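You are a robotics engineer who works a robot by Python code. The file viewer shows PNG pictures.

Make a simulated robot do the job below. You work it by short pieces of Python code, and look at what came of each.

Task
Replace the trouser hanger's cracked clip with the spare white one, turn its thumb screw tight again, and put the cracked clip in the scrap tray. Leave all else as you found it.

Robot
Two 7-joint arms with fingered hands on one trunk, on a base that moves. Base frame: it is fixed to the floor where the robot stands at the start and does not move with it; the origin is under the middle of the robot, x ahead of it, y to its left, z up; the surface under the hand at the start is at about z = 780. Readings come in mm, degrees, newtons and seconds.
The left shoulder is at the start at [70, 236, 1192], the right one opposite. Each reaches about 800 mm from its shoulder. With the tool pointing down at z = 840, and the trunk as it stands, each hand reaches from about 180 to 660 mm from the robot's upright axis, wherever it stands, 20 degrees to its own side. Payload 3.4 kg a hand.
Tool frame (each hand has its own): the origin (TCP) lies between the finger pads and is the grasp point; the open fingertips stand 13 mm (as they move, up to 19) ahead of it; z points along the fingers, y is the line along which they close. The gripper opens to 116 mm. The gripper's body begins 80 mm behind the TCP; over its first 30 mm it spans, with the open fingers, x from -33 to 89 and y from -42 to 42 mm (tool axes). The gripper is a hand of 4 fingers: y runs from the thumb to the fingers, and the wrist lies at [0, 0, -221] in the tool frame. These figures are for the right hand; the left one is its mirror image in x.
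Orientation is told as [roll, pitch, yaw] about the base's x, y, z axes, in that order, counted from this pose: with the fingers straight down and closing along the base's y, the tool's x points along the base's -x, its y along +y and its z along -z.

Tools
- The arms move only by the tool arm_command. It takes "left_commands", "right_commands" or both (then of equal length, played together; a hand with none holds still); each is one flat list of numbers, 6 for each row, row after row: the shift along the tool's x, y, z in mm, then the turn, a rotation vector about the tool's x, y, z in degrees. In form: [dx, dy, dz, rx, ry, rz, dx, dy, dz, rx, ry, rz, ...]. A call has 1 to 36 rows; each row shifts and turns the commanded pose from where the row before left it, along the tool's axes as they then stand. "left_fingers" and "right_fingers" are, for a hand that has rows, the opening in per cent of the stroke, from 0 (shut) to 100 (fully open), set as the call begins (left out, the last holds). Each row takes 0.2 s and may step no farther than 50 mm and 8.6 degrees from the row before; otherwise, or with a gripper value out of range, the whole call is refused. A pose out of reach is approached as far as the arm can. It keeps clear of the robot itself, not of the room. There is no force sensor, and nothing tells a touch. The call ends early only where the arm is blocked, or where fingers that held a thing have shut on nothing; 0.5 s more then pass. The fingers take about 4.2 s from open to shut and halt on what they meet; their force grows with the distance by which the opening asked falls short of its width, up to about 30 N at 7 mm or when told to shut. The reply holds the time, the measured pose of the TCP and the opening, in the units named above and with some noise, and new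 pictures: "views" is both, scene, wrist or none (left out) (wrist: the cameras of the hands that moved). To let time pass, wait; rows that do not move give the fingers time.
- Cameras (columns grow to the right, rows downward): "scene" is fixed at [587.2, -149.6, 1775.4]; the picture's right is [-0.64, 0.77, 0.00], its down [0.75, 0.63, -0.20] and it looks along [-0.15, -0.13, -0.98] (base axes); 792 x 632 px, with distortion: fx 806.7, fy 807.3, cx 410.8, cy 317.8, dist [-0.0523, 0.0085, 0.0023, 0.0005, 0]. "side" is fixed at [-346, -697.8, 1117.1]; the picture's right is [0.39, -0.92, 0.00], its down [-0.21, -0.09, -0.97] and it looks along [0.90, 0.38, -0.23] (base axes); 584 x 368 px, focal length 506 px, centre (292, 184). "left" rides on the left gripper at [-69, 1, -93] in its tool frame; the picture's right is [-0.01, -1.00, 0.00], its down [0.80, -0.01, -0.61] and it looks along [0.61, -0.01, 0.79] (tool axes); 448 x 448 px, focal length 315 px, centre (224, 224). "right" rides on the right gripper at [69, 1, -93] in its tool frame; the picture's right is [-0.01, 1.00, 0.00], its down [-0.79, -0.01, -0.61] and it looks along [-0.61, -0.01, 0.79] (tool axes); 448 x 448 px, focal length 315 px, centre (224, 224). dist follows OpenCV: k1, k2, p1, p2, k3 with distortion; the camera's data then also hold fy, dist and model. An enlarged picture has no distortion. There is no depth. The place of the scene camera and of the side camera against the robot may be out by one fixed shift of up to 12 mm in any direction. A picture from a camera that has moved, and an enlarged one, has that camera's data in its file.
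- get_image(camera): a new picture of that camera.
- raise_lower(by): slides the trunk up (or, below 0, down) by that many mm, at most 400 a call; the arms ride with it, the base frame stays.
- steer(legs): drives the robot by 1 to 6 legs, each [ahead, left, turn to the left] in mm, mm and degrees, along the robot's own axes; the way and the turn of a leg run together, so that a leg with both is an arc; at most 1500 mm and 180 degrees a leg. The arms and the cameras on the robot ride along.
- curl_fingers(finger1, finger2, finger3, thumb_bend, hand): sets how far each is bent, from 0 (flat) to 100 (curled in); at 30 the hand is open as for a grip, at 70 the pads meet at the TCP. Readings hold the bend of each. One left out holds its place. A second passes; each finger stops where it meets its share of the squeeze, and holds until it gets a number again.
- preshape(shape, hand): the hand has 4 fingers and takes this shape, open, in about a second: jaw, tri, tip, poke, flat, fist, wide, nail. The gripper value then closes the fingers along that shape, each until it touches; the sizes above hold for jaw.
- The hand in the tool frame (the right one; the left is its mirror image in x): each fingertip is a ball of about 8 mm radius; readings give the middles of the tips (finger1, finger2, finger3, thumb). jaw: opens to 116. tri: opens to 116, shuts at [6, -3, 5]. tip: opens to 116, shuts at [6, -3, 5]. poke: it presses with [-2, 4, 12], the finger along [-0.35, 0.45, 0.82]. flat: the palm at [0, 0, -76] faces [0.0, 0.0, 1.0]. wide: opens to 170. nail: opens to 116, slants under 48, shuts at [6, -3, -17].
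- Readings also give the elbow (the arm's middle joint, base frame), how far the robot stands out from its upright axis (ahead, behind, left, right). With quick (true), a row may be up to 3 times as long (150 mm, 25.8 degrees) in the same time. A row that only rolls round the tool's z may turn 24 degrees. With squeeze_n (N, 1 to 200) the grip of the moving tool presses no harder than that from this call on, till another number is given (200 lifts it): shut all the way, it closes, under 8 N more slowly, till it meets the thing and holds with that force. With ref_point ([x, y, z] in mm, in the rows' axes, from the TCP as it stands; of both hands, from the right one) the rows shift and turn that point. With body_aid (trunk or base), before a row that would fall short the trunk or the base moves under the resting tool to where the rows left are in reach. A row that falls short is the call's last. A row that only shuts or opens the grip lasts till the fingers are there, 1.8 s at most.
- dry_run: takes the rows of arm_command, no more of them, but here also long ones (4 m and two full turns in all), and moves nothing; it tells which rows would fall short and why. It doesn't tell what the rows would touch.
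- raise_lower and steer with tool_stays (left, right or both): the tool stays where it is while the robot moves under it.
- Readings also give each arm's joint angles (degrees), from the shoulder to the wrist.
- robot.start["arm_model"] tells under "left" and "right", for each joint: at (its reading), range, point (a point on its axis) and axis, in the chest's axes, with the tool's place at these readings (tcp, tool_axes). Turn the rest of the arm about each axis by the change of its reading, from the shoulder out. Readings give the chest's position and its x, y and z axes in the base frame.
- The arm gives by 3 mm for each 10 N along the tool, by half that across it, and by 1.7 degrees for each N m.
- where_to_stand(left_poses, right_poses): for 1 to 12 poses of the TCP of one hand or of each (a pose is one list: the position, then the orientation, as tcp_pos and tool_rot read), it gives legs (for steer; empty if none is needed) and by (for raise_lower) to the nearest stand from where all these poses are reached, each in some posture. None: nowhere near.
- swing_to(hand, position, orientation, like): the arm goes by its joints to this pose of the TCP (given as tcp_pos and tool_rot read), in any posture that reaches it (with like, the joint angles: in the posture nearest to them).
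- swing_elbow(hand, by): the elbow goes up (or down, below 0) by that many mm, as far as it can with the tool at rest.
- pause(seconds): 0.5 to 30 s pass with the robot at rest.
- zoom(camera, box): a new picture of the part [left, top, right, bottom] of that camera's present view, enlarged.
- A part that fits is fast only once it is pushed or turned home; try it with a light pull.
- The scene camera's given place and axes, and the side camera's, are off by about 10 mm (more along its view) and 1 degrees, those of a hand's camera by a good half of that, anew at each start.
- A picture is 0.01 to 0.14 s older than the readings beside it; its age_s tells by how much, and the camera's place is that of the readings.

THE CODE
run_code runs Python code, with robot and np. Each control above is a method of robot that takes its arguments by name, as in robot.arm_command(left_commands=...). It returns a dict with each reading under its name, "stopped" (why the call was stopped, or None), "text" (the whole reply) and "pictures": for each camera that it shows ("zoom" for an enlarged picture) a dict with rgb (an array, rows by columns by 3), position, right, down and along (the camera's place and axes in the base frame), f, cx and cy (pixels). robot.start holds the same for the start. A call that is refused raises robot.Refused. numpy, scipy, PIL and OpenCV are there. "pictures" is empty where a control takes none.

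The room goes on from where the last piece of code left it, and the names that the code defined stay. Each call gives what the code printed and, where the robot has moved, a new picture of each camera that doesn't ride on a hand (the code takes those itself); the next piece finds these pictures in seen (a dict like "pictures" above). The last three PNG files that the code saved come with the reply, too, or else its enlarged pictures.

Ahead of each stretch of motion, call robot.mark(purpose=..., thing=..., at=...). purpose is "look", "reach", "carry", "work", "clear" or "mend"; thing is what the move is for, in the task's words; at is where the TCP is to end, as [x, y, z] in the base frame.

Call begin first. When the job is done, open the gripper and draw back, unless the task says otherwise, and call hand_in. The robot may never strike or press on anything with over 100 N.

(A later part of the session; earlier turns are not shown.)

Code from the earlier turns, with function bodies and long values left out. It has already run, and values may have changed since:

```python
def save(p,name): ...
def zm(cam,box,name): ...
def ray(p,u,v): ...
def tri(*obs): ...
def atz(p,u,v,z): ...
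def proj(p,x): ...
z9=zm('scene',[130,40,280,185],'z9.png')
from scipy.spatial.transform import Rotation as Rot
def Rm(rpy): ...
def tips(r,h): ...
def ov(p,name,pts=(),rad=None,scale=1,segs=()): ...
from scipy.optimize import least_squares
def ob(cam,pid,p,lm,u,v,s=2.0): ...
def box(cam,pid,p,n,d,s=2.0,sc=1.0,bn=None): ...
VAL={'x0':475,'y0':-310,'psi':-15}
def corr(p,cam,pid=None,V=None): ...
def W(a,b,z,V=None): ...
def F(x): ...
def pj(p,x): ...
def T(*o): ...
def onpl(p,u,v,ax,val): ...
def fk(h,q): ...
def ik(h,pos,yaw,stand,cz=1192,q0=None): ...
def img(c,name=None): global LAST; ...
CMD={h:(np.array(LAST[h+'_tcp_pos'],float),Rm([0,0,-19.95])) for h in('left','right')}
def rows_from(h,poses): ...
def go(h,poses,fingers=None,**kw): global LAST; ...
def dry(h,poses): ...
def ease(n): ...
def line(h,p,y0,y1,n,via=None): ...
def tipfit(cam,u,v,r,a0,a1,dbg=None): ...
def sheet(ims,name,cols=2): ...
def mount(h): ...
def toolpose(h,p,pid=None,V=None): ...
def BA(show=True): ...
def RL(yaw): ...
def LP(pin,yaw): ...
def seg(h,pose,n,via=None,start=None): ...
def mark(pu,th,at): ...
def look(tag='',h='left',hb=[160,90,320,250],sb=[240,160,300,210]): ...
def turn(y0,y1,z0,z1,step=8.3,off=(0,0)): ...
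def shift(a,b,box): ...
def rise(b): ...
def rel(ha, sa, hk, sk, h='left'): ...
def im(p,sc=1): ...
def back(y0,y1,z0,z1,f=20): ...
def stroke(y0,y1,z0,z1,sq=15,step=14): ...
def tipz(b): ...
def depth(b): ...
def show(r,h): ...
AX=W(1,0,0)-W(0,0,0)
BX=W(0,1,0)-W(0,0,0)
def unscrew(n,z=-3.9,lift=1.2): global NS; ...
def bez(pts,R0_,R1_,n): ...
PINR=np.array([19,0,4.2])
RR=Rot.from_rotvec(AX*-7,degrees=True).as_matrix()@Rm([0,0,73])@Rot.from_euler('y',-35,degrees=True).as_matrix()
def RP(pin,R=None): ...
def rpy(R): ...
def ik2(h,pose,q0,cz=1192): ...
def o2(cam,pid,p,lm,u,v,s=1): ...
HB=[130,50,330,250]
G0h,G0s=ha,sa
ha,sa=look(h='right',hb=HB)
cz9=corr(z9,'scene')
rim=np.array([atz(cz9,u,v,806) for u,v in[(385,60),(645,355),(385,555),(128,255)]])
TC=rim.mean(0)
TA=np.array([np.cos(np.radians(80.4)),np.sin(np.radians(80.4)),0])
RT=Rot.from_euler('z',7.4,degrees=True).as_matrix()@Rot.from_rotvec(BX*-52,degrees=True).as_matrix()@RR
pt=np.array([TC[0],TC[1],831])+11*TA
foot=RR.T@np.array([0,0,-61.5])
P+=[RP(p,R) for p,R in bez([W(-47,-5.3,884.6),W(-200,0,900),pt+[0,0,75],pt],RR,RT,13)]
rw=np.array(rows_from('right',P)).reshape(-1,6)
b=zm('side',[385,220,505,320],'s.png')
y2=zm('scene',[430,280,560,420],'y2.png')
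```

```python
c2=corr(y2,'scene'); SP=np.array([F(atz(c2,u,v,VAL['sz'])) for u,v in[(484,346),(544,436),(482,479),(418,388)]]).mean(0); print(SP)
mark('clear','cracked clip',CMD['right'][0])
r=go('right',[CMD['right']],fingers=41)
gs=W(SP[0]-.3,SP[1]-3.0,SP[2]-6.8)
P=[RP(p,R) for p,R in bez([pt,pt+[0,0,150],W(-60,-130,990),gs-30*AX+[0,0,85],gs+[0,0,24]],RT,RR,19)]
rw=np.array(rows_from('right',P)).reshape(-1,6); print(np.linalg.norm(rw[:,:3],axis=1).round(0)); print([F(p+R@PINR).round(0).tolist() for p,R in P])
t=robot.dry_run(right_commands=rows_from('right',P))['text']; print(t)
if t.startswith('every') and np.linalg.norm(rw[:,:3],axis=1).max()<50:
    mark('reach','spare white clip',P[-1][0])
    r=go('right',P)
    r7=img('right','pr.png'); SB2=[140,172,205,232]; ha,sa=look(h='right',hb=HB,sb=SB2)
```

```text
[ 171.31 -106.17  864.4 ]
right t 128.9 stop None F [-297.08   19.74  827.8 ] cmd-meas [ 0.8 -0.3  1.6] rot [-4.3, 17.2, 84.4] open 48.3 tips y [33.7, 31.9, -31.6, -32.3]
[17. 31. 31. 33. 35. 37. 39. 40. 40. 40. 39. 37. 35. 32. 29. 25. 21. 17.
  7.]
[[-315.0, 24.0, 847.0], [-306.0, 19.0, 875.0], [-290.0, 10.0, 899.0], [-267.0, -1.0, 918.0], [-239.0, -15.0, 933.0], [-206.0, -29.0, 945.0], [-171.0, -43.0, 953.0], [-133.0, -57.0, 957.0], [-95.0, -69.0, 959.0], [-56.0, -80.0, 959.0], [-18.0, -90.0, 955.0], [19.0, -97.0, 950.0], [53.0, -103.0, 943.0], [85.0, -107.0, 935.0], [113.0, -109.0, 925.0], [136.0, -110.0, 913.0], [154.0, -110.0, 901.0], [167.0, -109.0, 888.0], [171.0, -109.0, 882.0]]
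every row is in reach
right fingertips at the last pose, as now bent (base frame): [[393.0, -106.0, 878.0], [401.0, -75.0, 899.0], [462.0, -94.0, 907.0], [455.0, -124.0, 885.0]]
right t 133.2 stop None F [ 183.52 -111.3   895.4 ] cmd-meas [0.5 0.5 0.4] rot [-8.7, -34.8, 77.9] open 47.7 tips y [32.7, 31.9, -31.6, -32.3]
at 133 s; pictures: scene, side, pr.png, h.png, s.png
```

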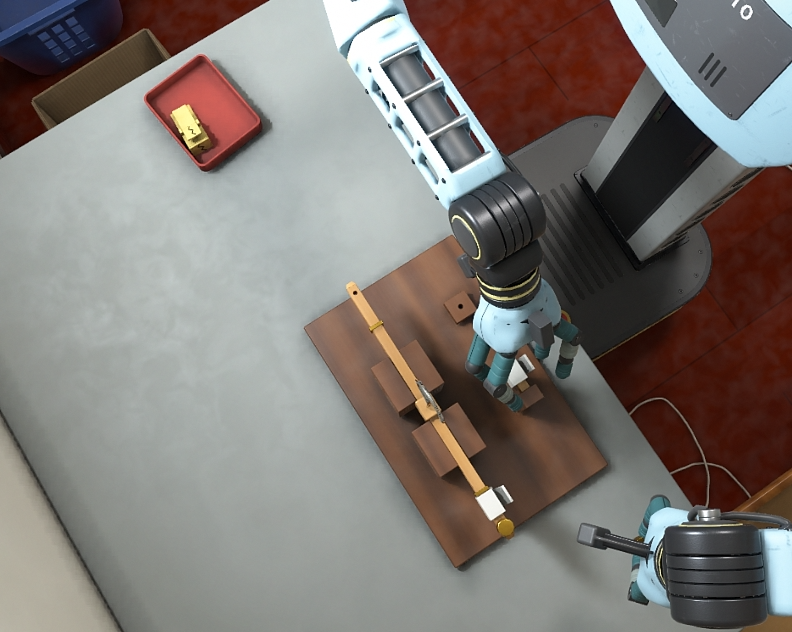

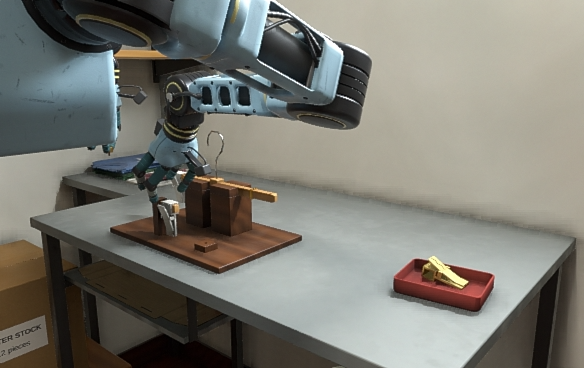

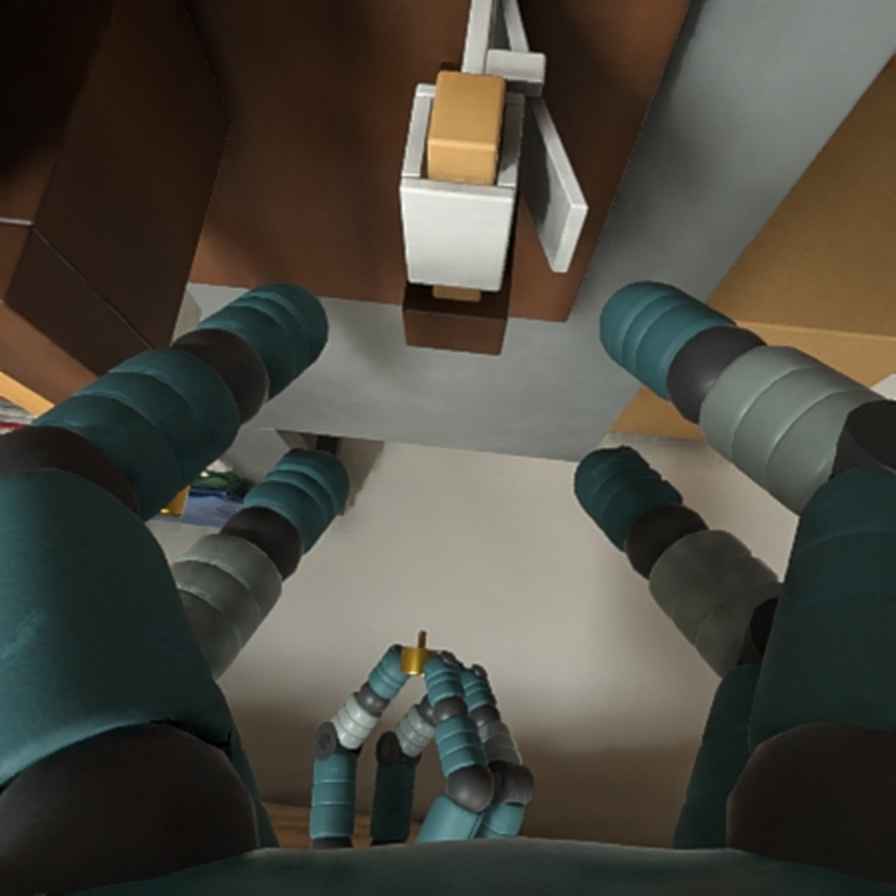

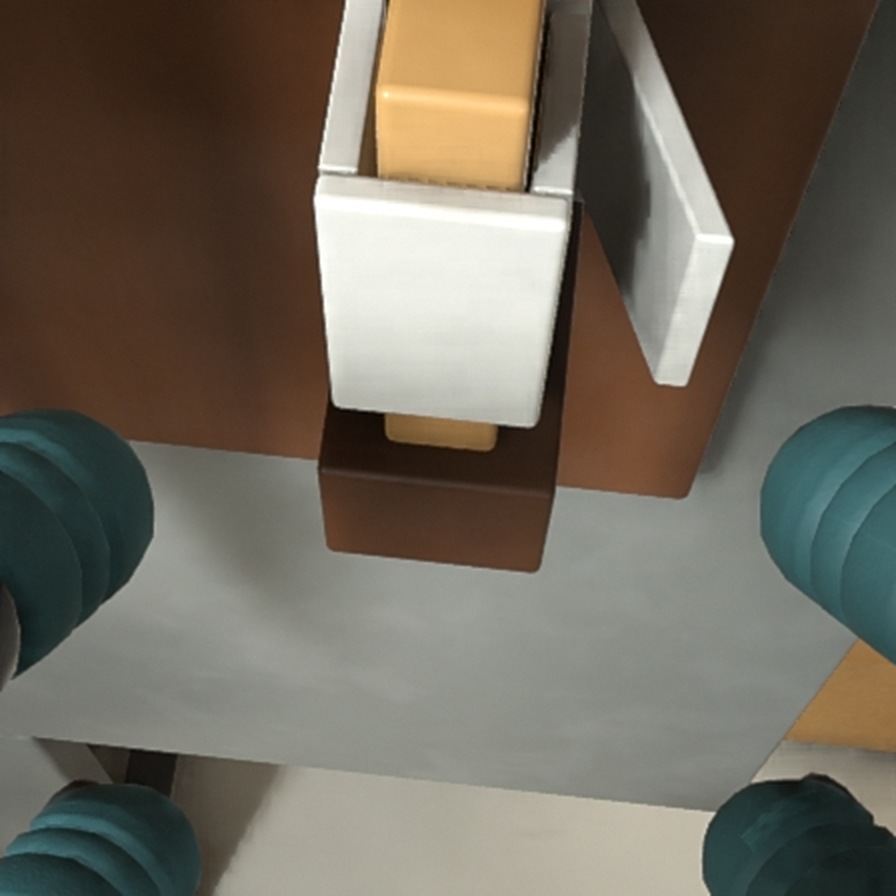

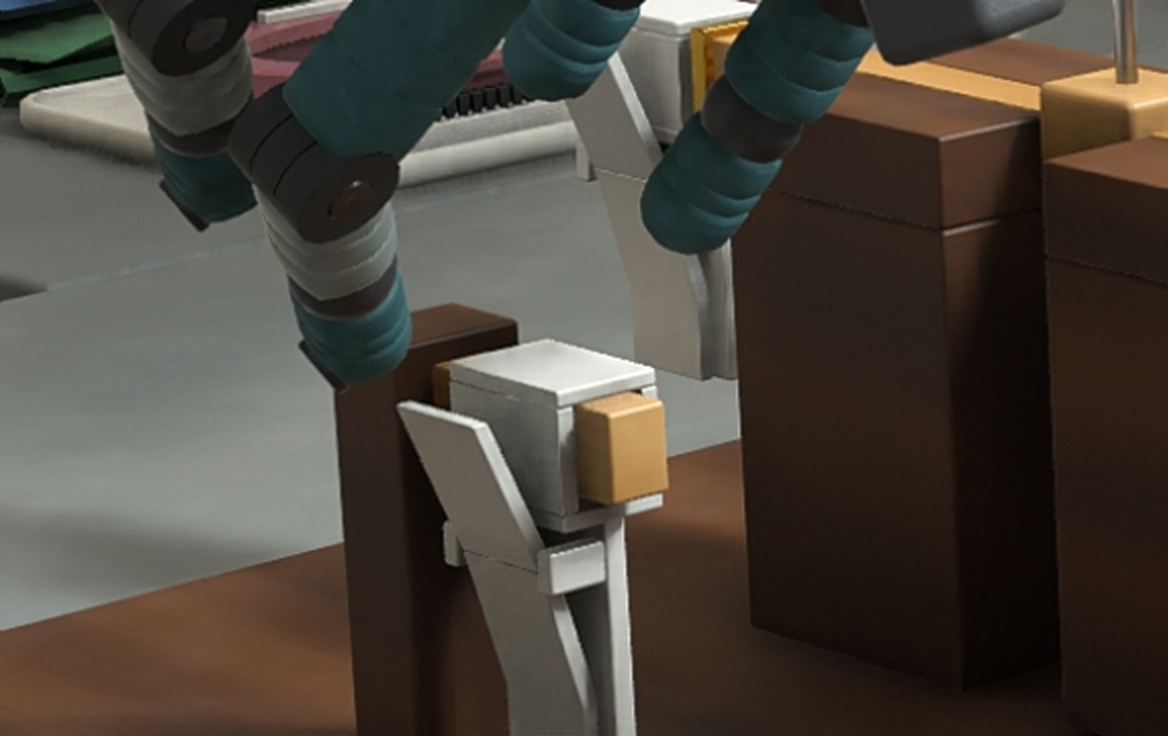

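```python
SPh,SPs=ha,sa
t1=zm('scene',[140,70,260,180],'t1.png'); t2=zm('side',[385,235,505,320],'t2.png'); ov(t2,'t2.png',scale=2)
rs2=zm('right',[172,292,247,367],'rs.png'); ov(rs2,'rs.png',scale=2)
```

```text
at 133 s; pictures: t1.png, t2.png, rs.png
```

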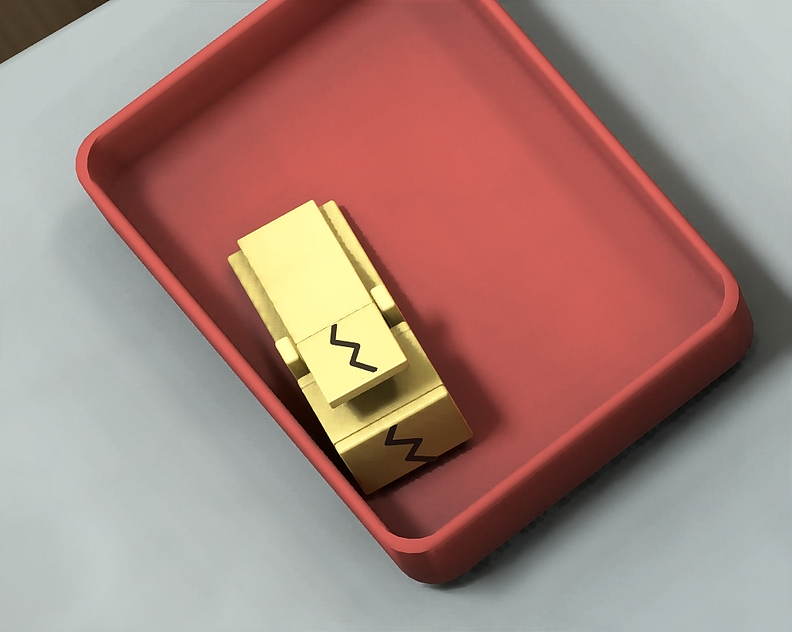

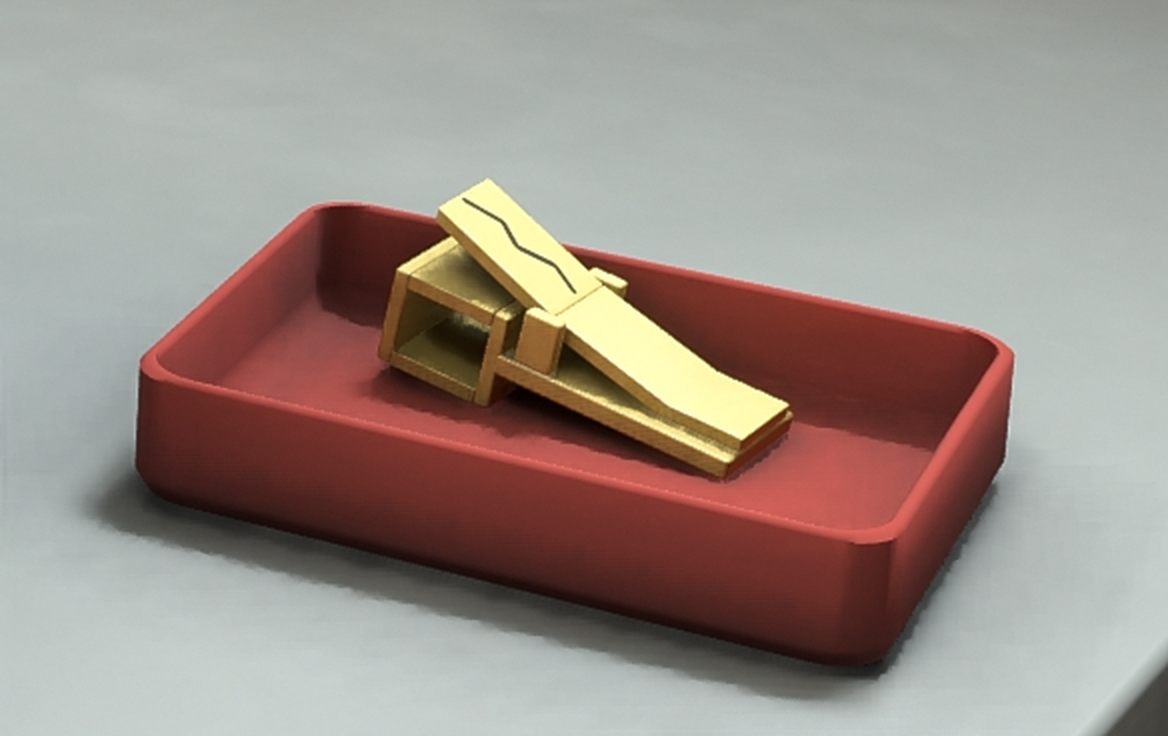

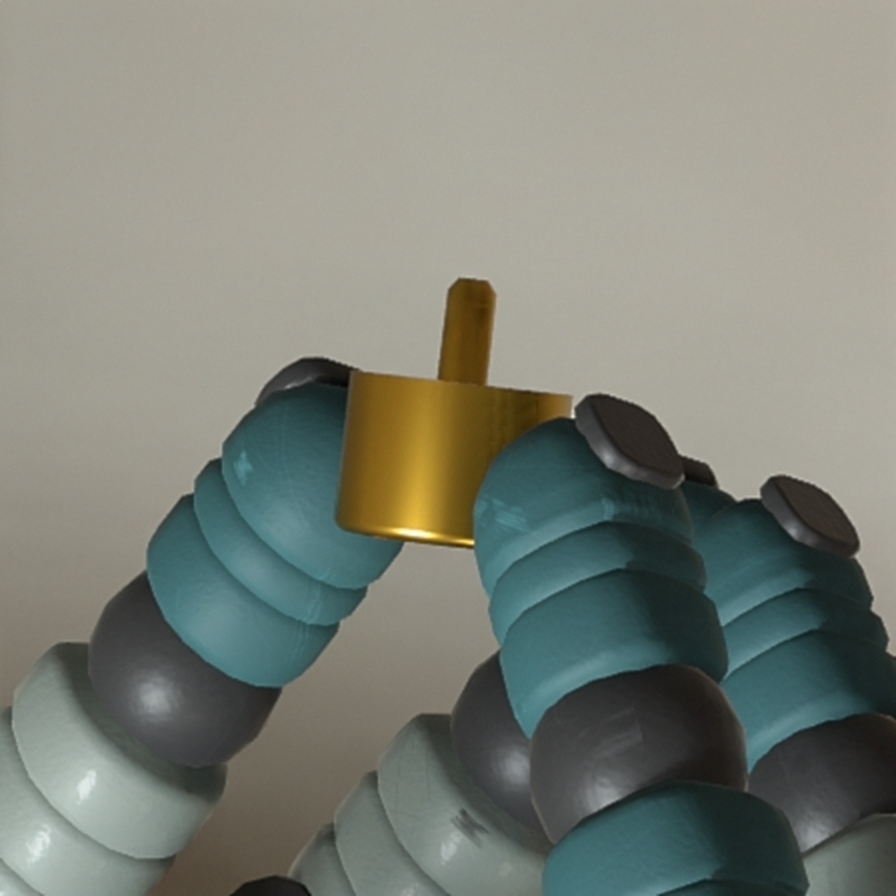

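```python
gs=gs+[0,0,.4]; g=RP(gs)
mark('reach','spare white clip',g[0])
r=go('right',seg('right',g,4))
r=go('right',[g],fingers=0,squeeze_n=22)
ha,sa=look(h='right',hb=HB,sb=SB2)
```

```text
right t 134.4 stop None F [ 183.22 -110.58  871.7 ] cmd-meas [-0.1  1.   0.5] rot [-8.7, -34.6, 78.0] open 47.7 tips y [32.7, 31.9, -31.6, -32.3]
right t 137.3 stop None F [ 183.23 -109.53  872.8 ] cmd-meas [-1.1  1.3 -0.6] rot [-8.7, -34.6, 78.0] open 13.6 tips y [17.6, 4.1, -4.9, -14.0]
at 137 s; pictures: scene, side, h.png, s.png
```

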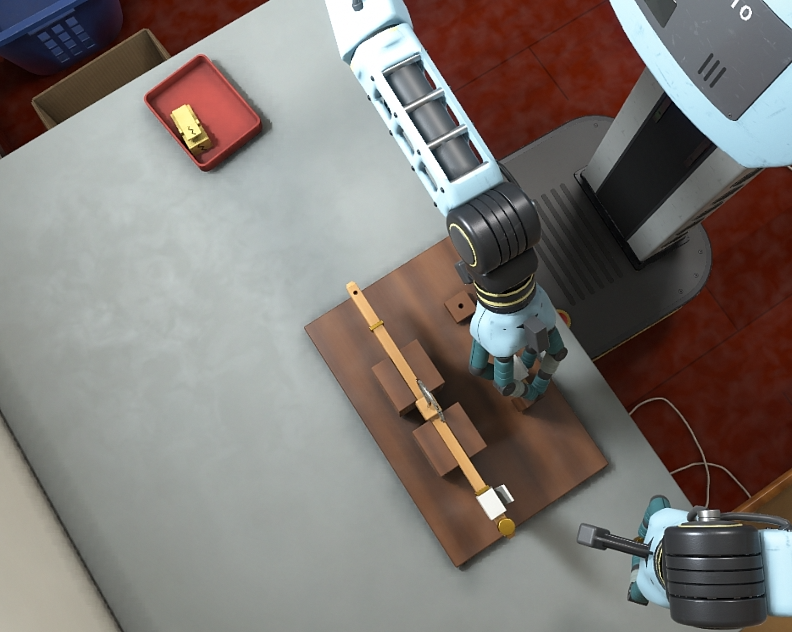

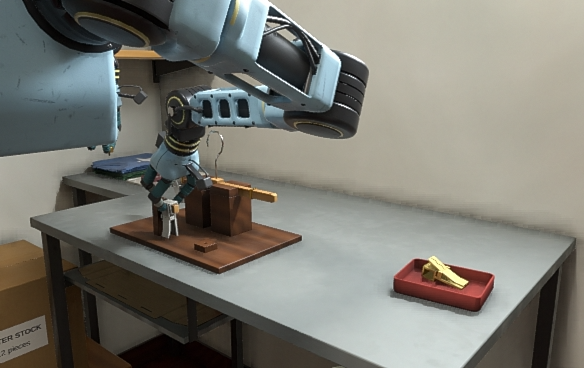

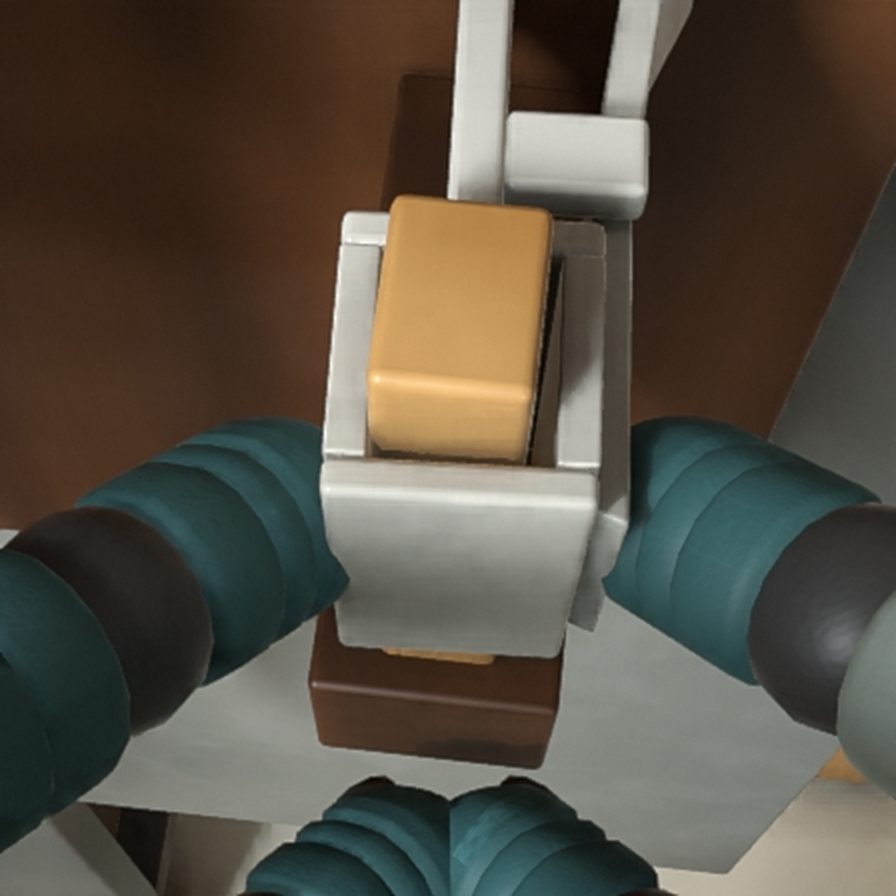

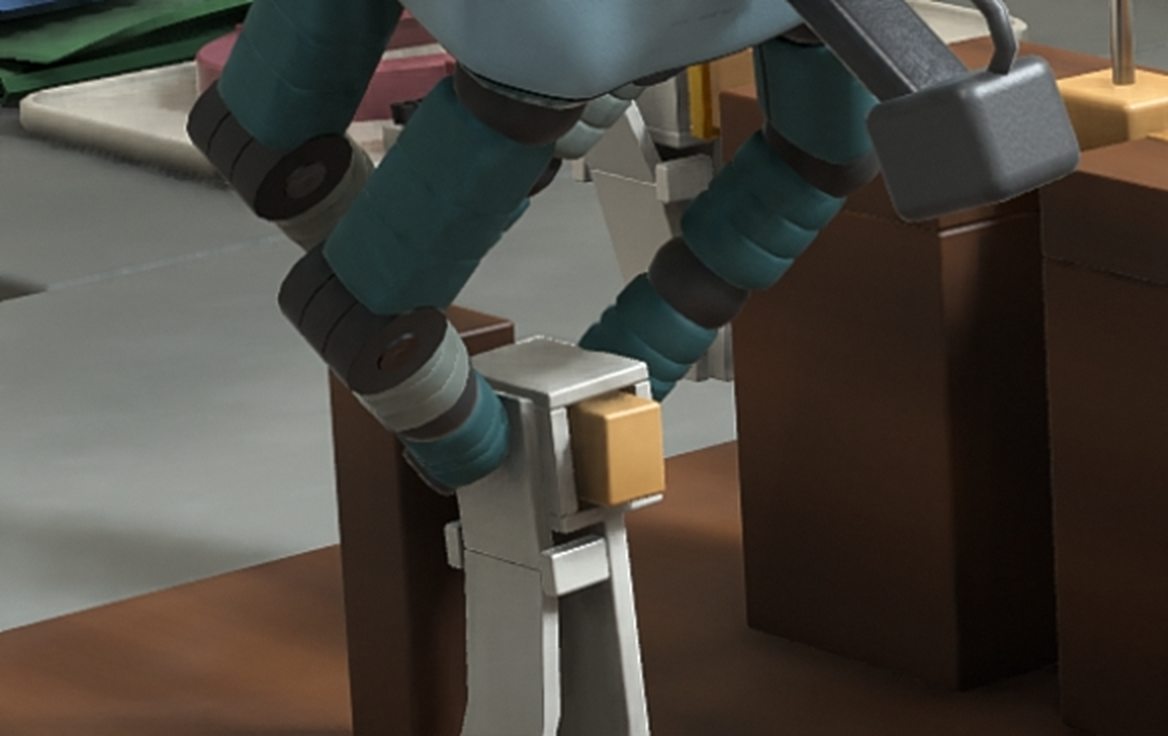

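```python
def clipfit(h,hp,obs):
    # sleeve pose (centre, rotation from the fixture axes) from corner marks; keys: a(0/1) b(0/1) top/bottom
    B=np.array([AX,BX,[0,0,1]]).T
    def f(x):
        R=Rot.from_rotvec(B@x[3:6],degrees=True).as_matrix(); out=[]
        for p,d,s in obs:
            for k,(u,v) in d.items():
                X=W(*x[:3])+R@B@np.array([(int(k[0])-.5)*27.8,(int(k[1])-.5)*x[6],x[7]/2*(1 if k[2]=='t' else -1)])
                out+=list((pj(p,X+(x[8:11] if p is hp else 0))-[u/2,v/2])/s)
        return np.r_[out,(x[6]-18.7)/.3,(x[7]-22.7)/.5,x[8:11]/1.0]
    tp,tR=toolpose(h,hp0); s=least_squares(f,np.r_[F(tp+tR@PINR)+[0,2,-4],0,0,0,18.7,22.7,0,0,0]); x=s.x
    R=Rot.from_rotvec(B@x[3:6],degrees=True).as_matrix(); tp=tp-x[8:11]
    print('centre',x[:3].round(2),'rot about a,b,z',x[3:6].round(2),'dims',x[6:8].round(1),'camerr',x[8:].round(1),'rms',np.sqrt((s.fun**2).mean()).round(2),'pinch',F(tp+tR@PINR))
    return W(*x[:3]),R,tR.T@(W(*x[:3])-tp),tR.T@R
hp0=ha; hp=corr(ha,'right')
cc,cR,ct,ctR=clipfit('right',hp,[(hp,{'01t':(320,493),'00t':(598,507),'01b':(342,210),'00b':(608,222),'11t':(337,647),'10t':(561,659)},1.5),(corr(sa,'side'),{'00t':(549,395),'01t':(648,366),'11t':(542,335),'00b':(563,533),'01b':(664,503)},1)])
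y1=zm('scene',[320,260,420,360],'y1.png'); y6=zm('scene',[450,460,550,560],'y6.png'); sb=zm('side',[240,160,300,210],'s.png'); ov(sb,'s.png',scale=2)
```

```text
centre [ 170.71 -107.32  853.83] rot about a,b,z [-3.29 -0.54 -0.42] dims [19.  22.7] camerr [ 0.6 -1.2 -0.7] rms 0.65 pinch [ 171.36 -107.49  858.23]
at 137 s; pictures: y1.png, y6.png, s.png
```

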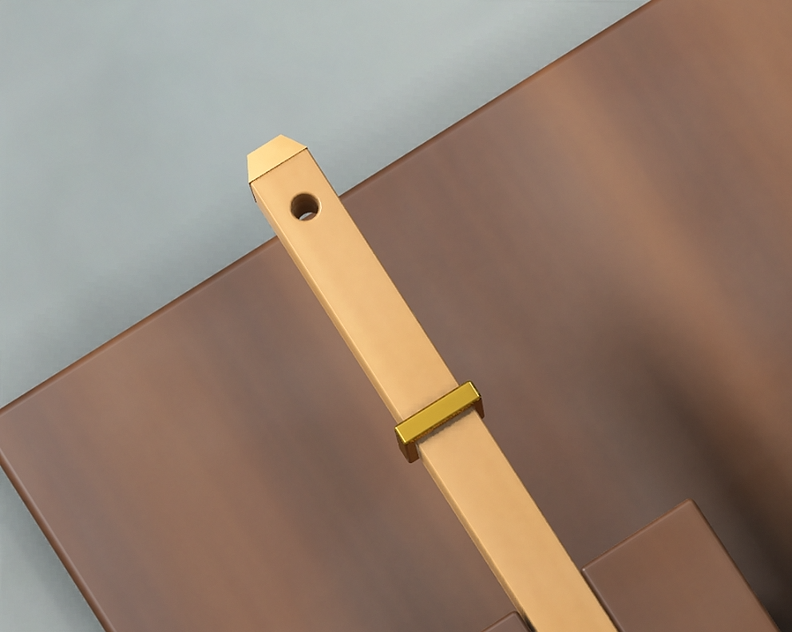

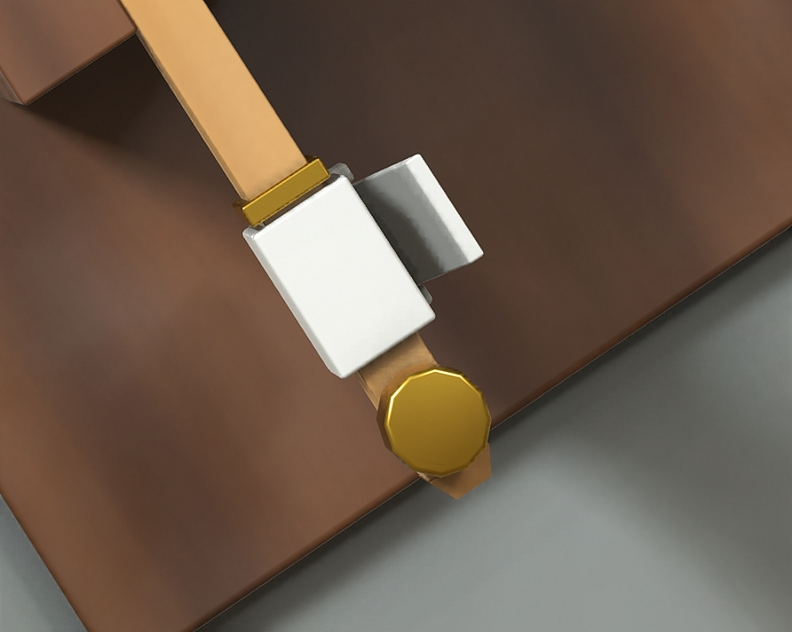

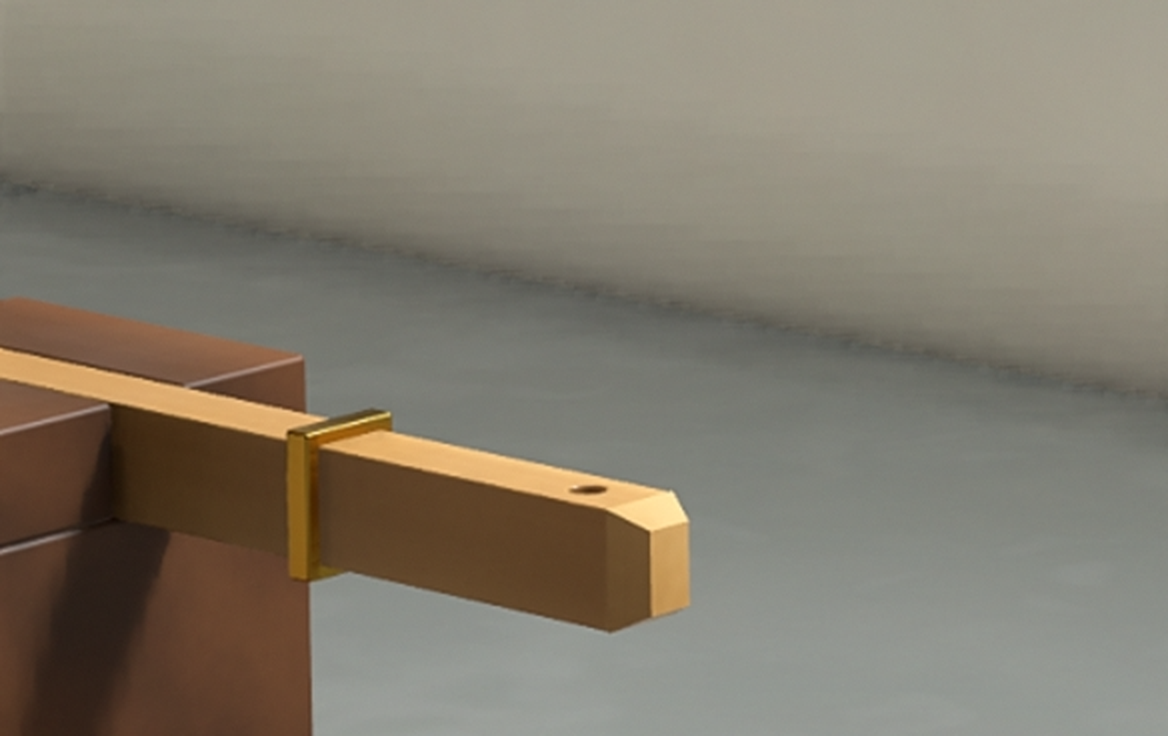

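```python
c1,c6=corr(y1,'scene'),corr(y6,'scene'); BARs=sb
HO=F(atz(c1,305.5,207.5,888.3)); O2=F(atz(c6,440,422,VAL['scz'])); print(HO,O2,F(tri((c1,305.5,207.5),(corr(sb,'side'),588/2,489/2))[0]),'collar',F(atz(c1,433,404,890.3)))
slope=(O2[1]-HO[1])/300
R2=Rot.from_rotvec(AX*2.6+BX*.5,degrees=True).as_matrix()@RR
def CP(a_,db=0,z=880.65,R=None):
    R=R2 if R is None else R; return (W(a_,HO[1]+slope*(a_-HO[0])+db,z)-R@ct,R)
end=CP(-32.5); pe=end[0]+R2@PINR
P=[RP(gs+d*AX+.9*BX+[0,0,.2]) for d in(-2,-8,-17,-27,-37,-49)]
p0=gs-49*AX+.9*BX
P+=[RP(p,R) for p,R in bez([p0,W(60,-110,890),W(-75,-115,888),pe-30*AX,pe],RR,R2,14)]
rw=np.array(rows_from('right',P)).reshape(-1,6); print(np.linalg.norm(rw[:,:3],axis=1).round(0)); print([F(p+R@ct).round(0).tolist() for p,R in P])
dry('right',P)
```

```text
[  3.    -4.11 888.3 ] [302.71  -1.18 900.5 ] [  3.1   -4.14 888.4 ] collar [ 45.25  -3.78 890.3 ]
[ 2.  6.  9. 10. 10. 12. 11. 24. 26. 26. 24. 23. 21. 19. 17. 15. 14. 12.
 10.  5.]
[[168.0, -108.0, 854.0], [162.0, -108.0, 854.0], [153.0, -108.0, 854.0], [143.0, -108.0, 854.0], [133.0, -108.0, 854.0], [121.0, -108.0, 854.0], [111.0, -108.0, 858.0], [88.0, -109.0, 866.0], [63.0, -107.0, 872.0], [38.0, -104.0, 876.0], [15.0, -98.0, 879.0], [-6.0, -90.0, 880.0], [-24.0, -79.0, 881.0], [-37.0, -66.0, 882.0], [-45.0, -51.0, 882.0], [-49.0, -37.0, 881.0], [-49.0, -23.0, 881.0], [-44.0, -12.0, 881.0], [-37.0, -5.0, 881.0], [-32.0, -4.0, 881.0]]
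every row is in reach
right fingertips at the last pose, as now bent (base frame): [[448.0, -336.0, 885.0], [469.0, -309.0, 907.0], [477.0, -312.0, 908.0], [478.0, -345.0, 887.0]]
at 137 s; pictures: scene, side
```

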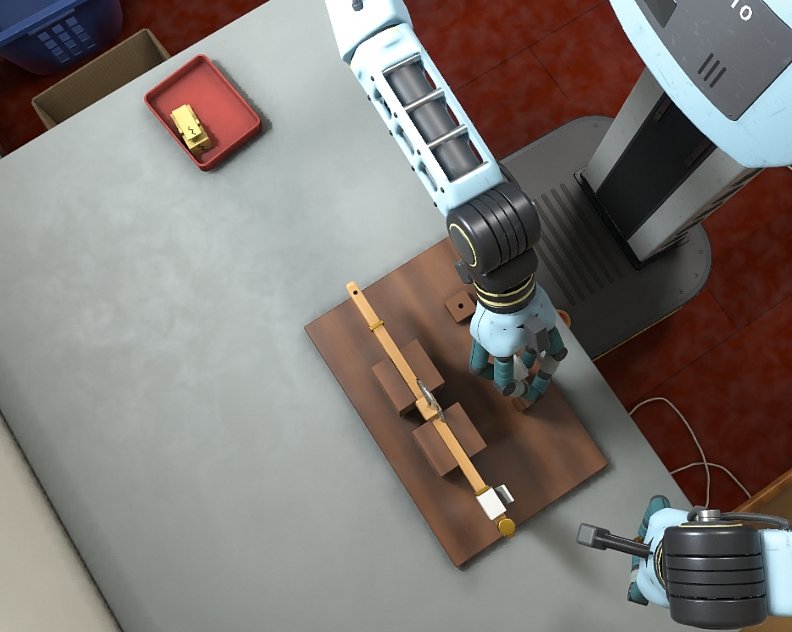

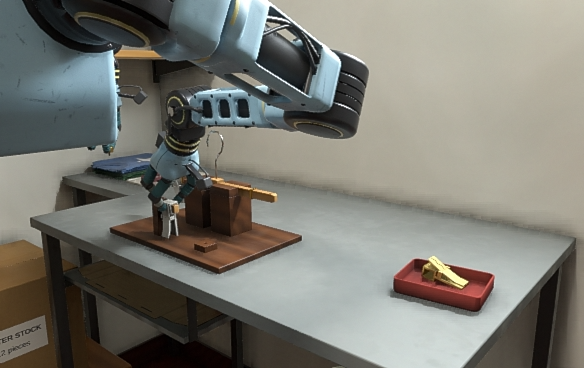

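```python
P=[RP(gs+d*AX+.9*BX+[0,0,.2]) for d in(-2,-8,-17,-27,-37,-49)]
P+=[RP(p,R) for p,R in bez([p0,W(88,-110,912),W(-75,-115,892),pe-30*AX,pe],RR,R2,14)]
print([F(p+R@ct).round(0).tolist() for p,R in P])
mark('carry','spare white clip',P[-1][0])
r=go('right',P)
SB3=[250,168,310,218]; ha,sa=look(h='right',hb=HB,sb=SB3)
```

```text
[[168.0, -108.0, 854.0], [162.0, -108.0, 854.0], [153.0, -108.0, 854.0], [143.0, -108.0, 854.0], [133.0, -108.0, 854.0], [121.0, -108.0, 854.0], [115.0, -108.0, 861.0], [97.0, -109.0, 873.0], [75.0, -107.0, 881.0], [50.0, -104.0, 886.0], [26.0, -98.0, 888.0], [3.0, -90.0, 889.0], [-17.0, -79.0, 888.0], [-32.0, -66.0, 887.0], [-42.0, -51.0, 885.0], [-47.0, -37.0, 884.0], [-48.0, -23.0, 882.0], [-44.0, -12.0, 881.0], [-37.0, -5.0, 881.0], [-32.0, -4.0, 881.0]]
right t 141.7 stop None F [-20.37  -5.63 899.7 ] cmd-meas [ 0.6  1.4 -0.2] rot [-5.5, -35.3, 76.0] open 10.5 tips y [18.6, 4.9, -4.5, -14.8]
at 142 s; pictures: scene, side, h.png, s.png
```

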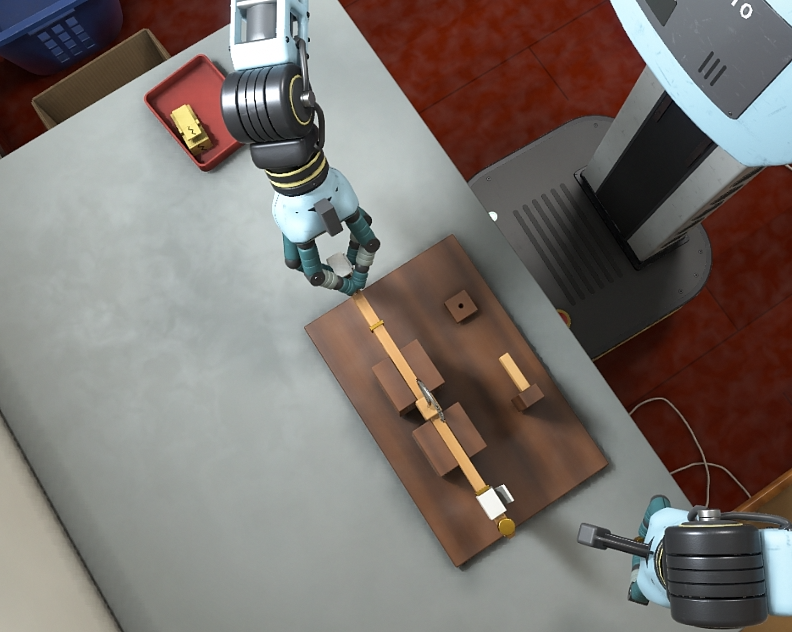

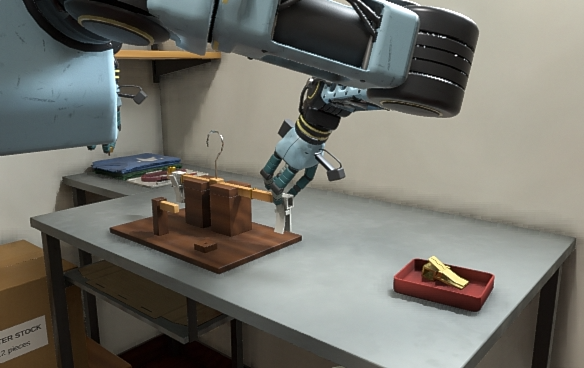

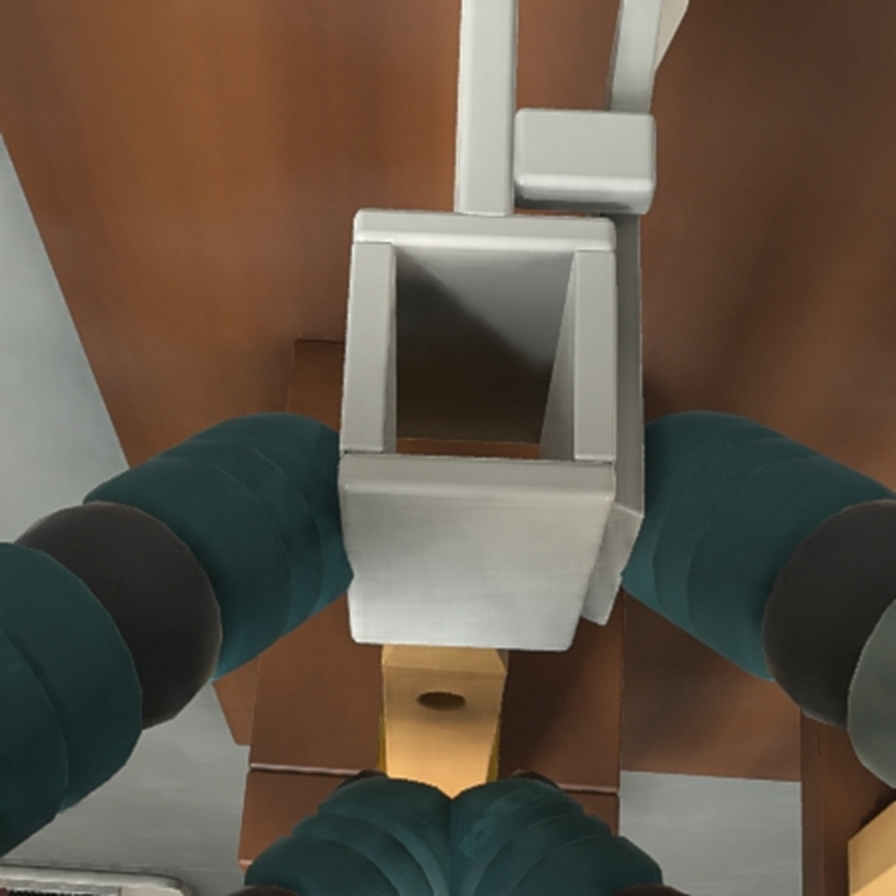

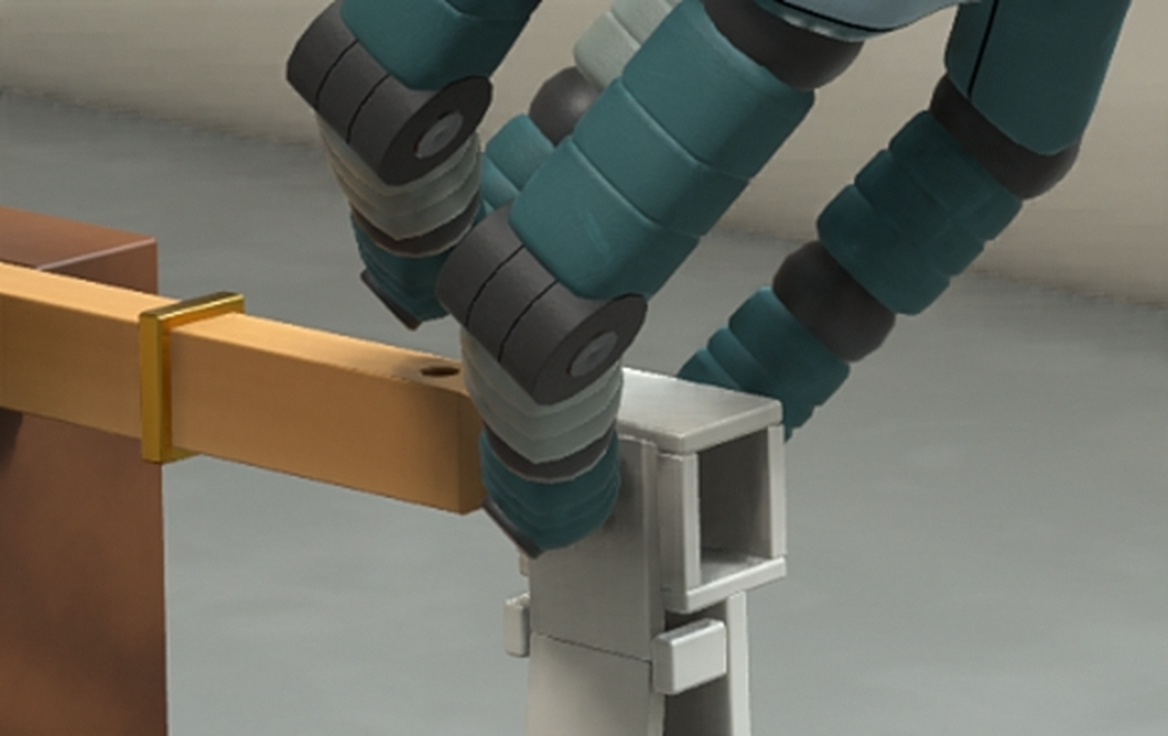

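```python
def clipfit(h,hp,obs,fixed=()):
    B=np.array([AX,BX,[0,0,1]]).T
    def f(x):
        R=Rot.from_rotvec(B@x[3:6],degrees=True).as_matrix(); out=[]
        for p,d,s in obs:
            for k,(u,v) in d.items():
                X=W(*x[:3])+R@B@np.array([(int(k[0])-.5)*27.8,(int(k[1])-.5)*x[6],x[7]/2*(1 if k[2]=='t' else -1)])
                out+=list((pj(p,X+(x[8:11] if p is hp else 0))-[u/2,v/2])/s)
        for X,(u,v) in fixed: out+=list(pj(hp,X+x[8:11])-[u/2,v/2])
        return np.r_[out,(x[6]-18.9)/.3,(x[7]-22.9)/.5,x[8:11]/1.0]
    tp,tR=toolpose(h,hp0); s=least_squares(f,np.r_[F(tp+tR@PINR)+[0,2,-4],0,0,0,18.7,22.7,0,0,0]); x=s.x
    R=Rot.from_rotvec(B@x[3:6],degrees=True).as_matrix(); tp=tp-x[8:11]
    print('centre',x[:3].round(2),'rot about a,b,z',x[3:6].round(2),'dims',x[6:8].round(1),'camerr',x[8:].round(1),'rms',np.sqrt((s.fun**2).mean()).round(2),'pinch',F(tp+tR@PINR))
    return x
hp0=ha; hp=corr(ha,'right')
x=clipfit('right',hp,[(hp,{'01t':(339,487),'00t':(616,498),'01b':(354,208),'00b':(616,218),'11t':(352,642),'10t':(573,650)},1.5),(corr(sa,'side'),{'00t':(682,436),'01t':(782,403),'00b':(688,613),'01b':(787,576)},1)],[(W(3.05,-4.12,888.35),(441,699))])
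```

```text
centre [-33.04  -5.69 879.81] rot about a,b,z [-1.73 -0.06 -0.33] dims [19.  22.6] camerr [-0.8 -0.1 -0.4] rms 0.59 pinch [-33.51  -4.71 885.49]
at 142 s; pictures: none, as the robot has not moved
```

```python
R3=Rot.from_rotvec(AX*1.0,degrees=True).as_matrix()@R2
P=[CP(a_,1.2,881.25,R3) for a_ in(-31,-28,-25,-22,-19,-16,-12,-8,-5)]
mark('carry','spare white clip',P[-1][0])
r=go('right',P)
ha,sa=look(h='right',hb=HB); print('collar shift',shift(BARs,sa,(270,480,312,590)))
```

```text
right t 143.9 stop None F [  8.5   -3.92 898.4 ] cmd-meas [0.2 0.1 1.7] rot [-4.0, -35.4, 75.2] open 10.5 tips y [18.6, 4.9, -4.5, -14.8]
collar shift [-0.26  5.11]
at 144 s; pictures: scene, side, h.png, s.png
```

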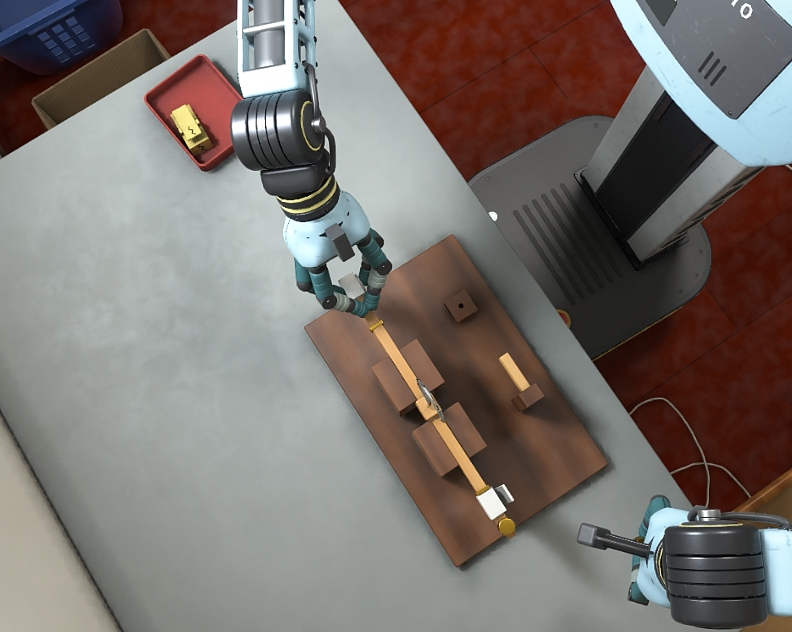

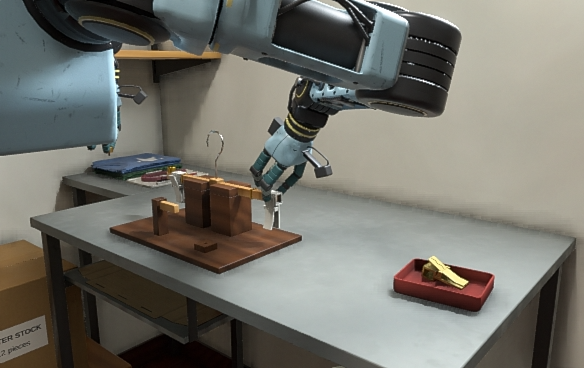

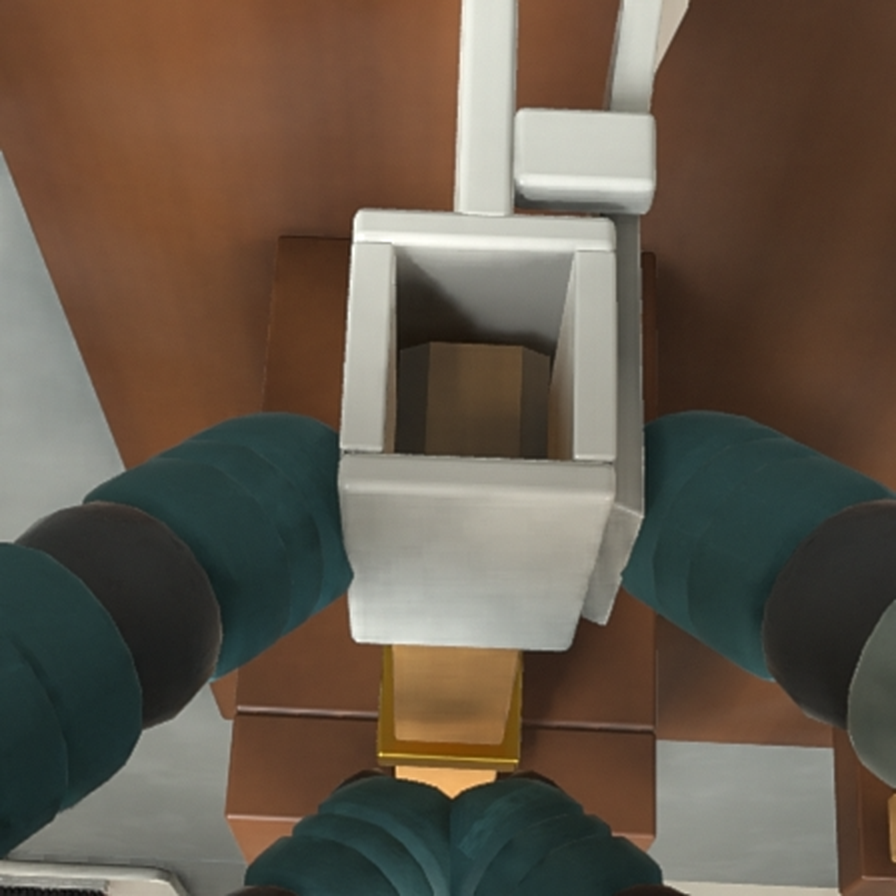

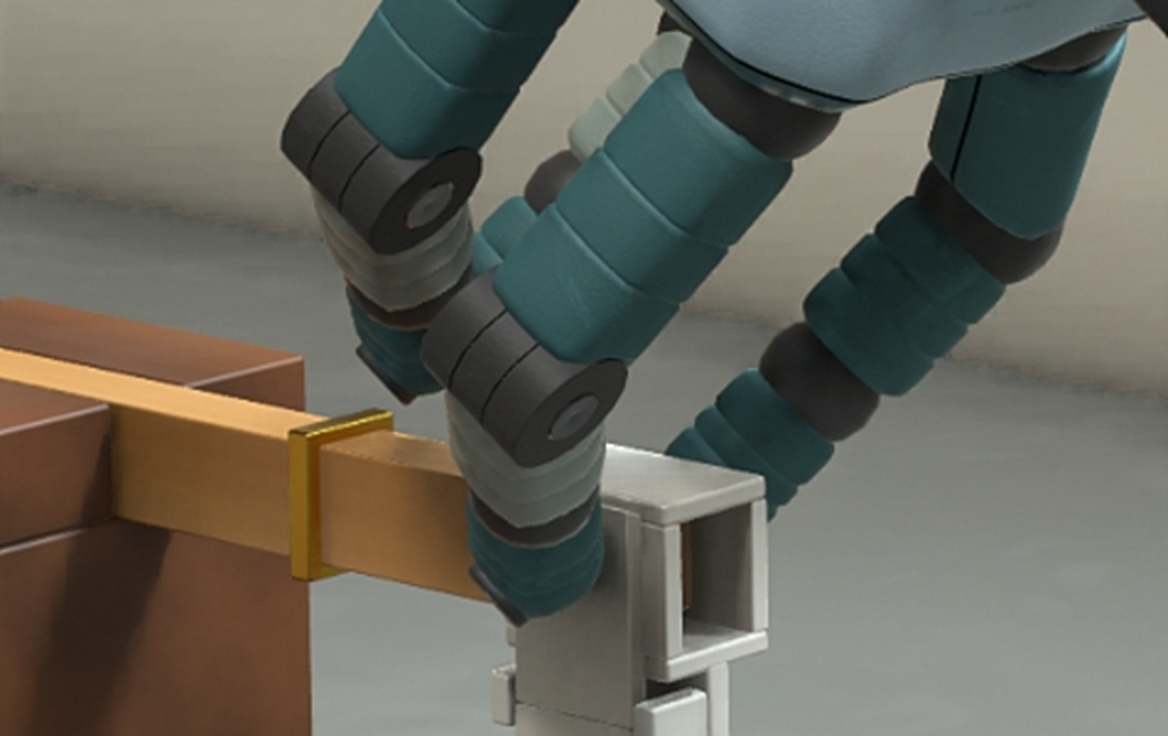

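```python
hp0=ha; hp=corr(ha,'right'); HC={'01t':(339,487),'00t':(616,498),'01b':(354,208),'00b':(616,218),'11t':(352,642),'10t':(573,650)}
x=clipfit('right',hp,[(hp,HC,1.5),(corr(sa,'side'),{'00t':(663,506),'01t':(765,476),'00b':(668,683),'01b':(767,649)},1)])
da=float(np.clip(x[0]+5,-1.5,1.5))
P=[CP(a_,1.4,881.4,R3) for a_ in(-2,4,11,18,23,27,30.0-da)]
mark('carry','spare white clip',P[-1][0])
r=go('right',P)
ha,sa=look(h='right',hb=HB); print(tipz(BARs),tipz(sa))
```

```text
centre [ -4.33  -3.74 880.24] rot about a,b,z [-0.63 -0.32 -0.43] dims [18.9 22.5] camerr [-0.3  0.4 -0.3] rms 0.33 pinch [ -3.97  -2.66 885.36]
right t 145.6 stop None F [ 42.88  -5.04 900.  ] cmd-meas [ 1.8 -0.5  0.2] rot [-4.0, -35.4, 75.2] open 10.5 tips y [18.6, 4.9, -4.5, -14.8]
[-5.07 -0.56] [-5.07 -0.44]
at 146 s; pictures: scene, side, h.png, s.png
```

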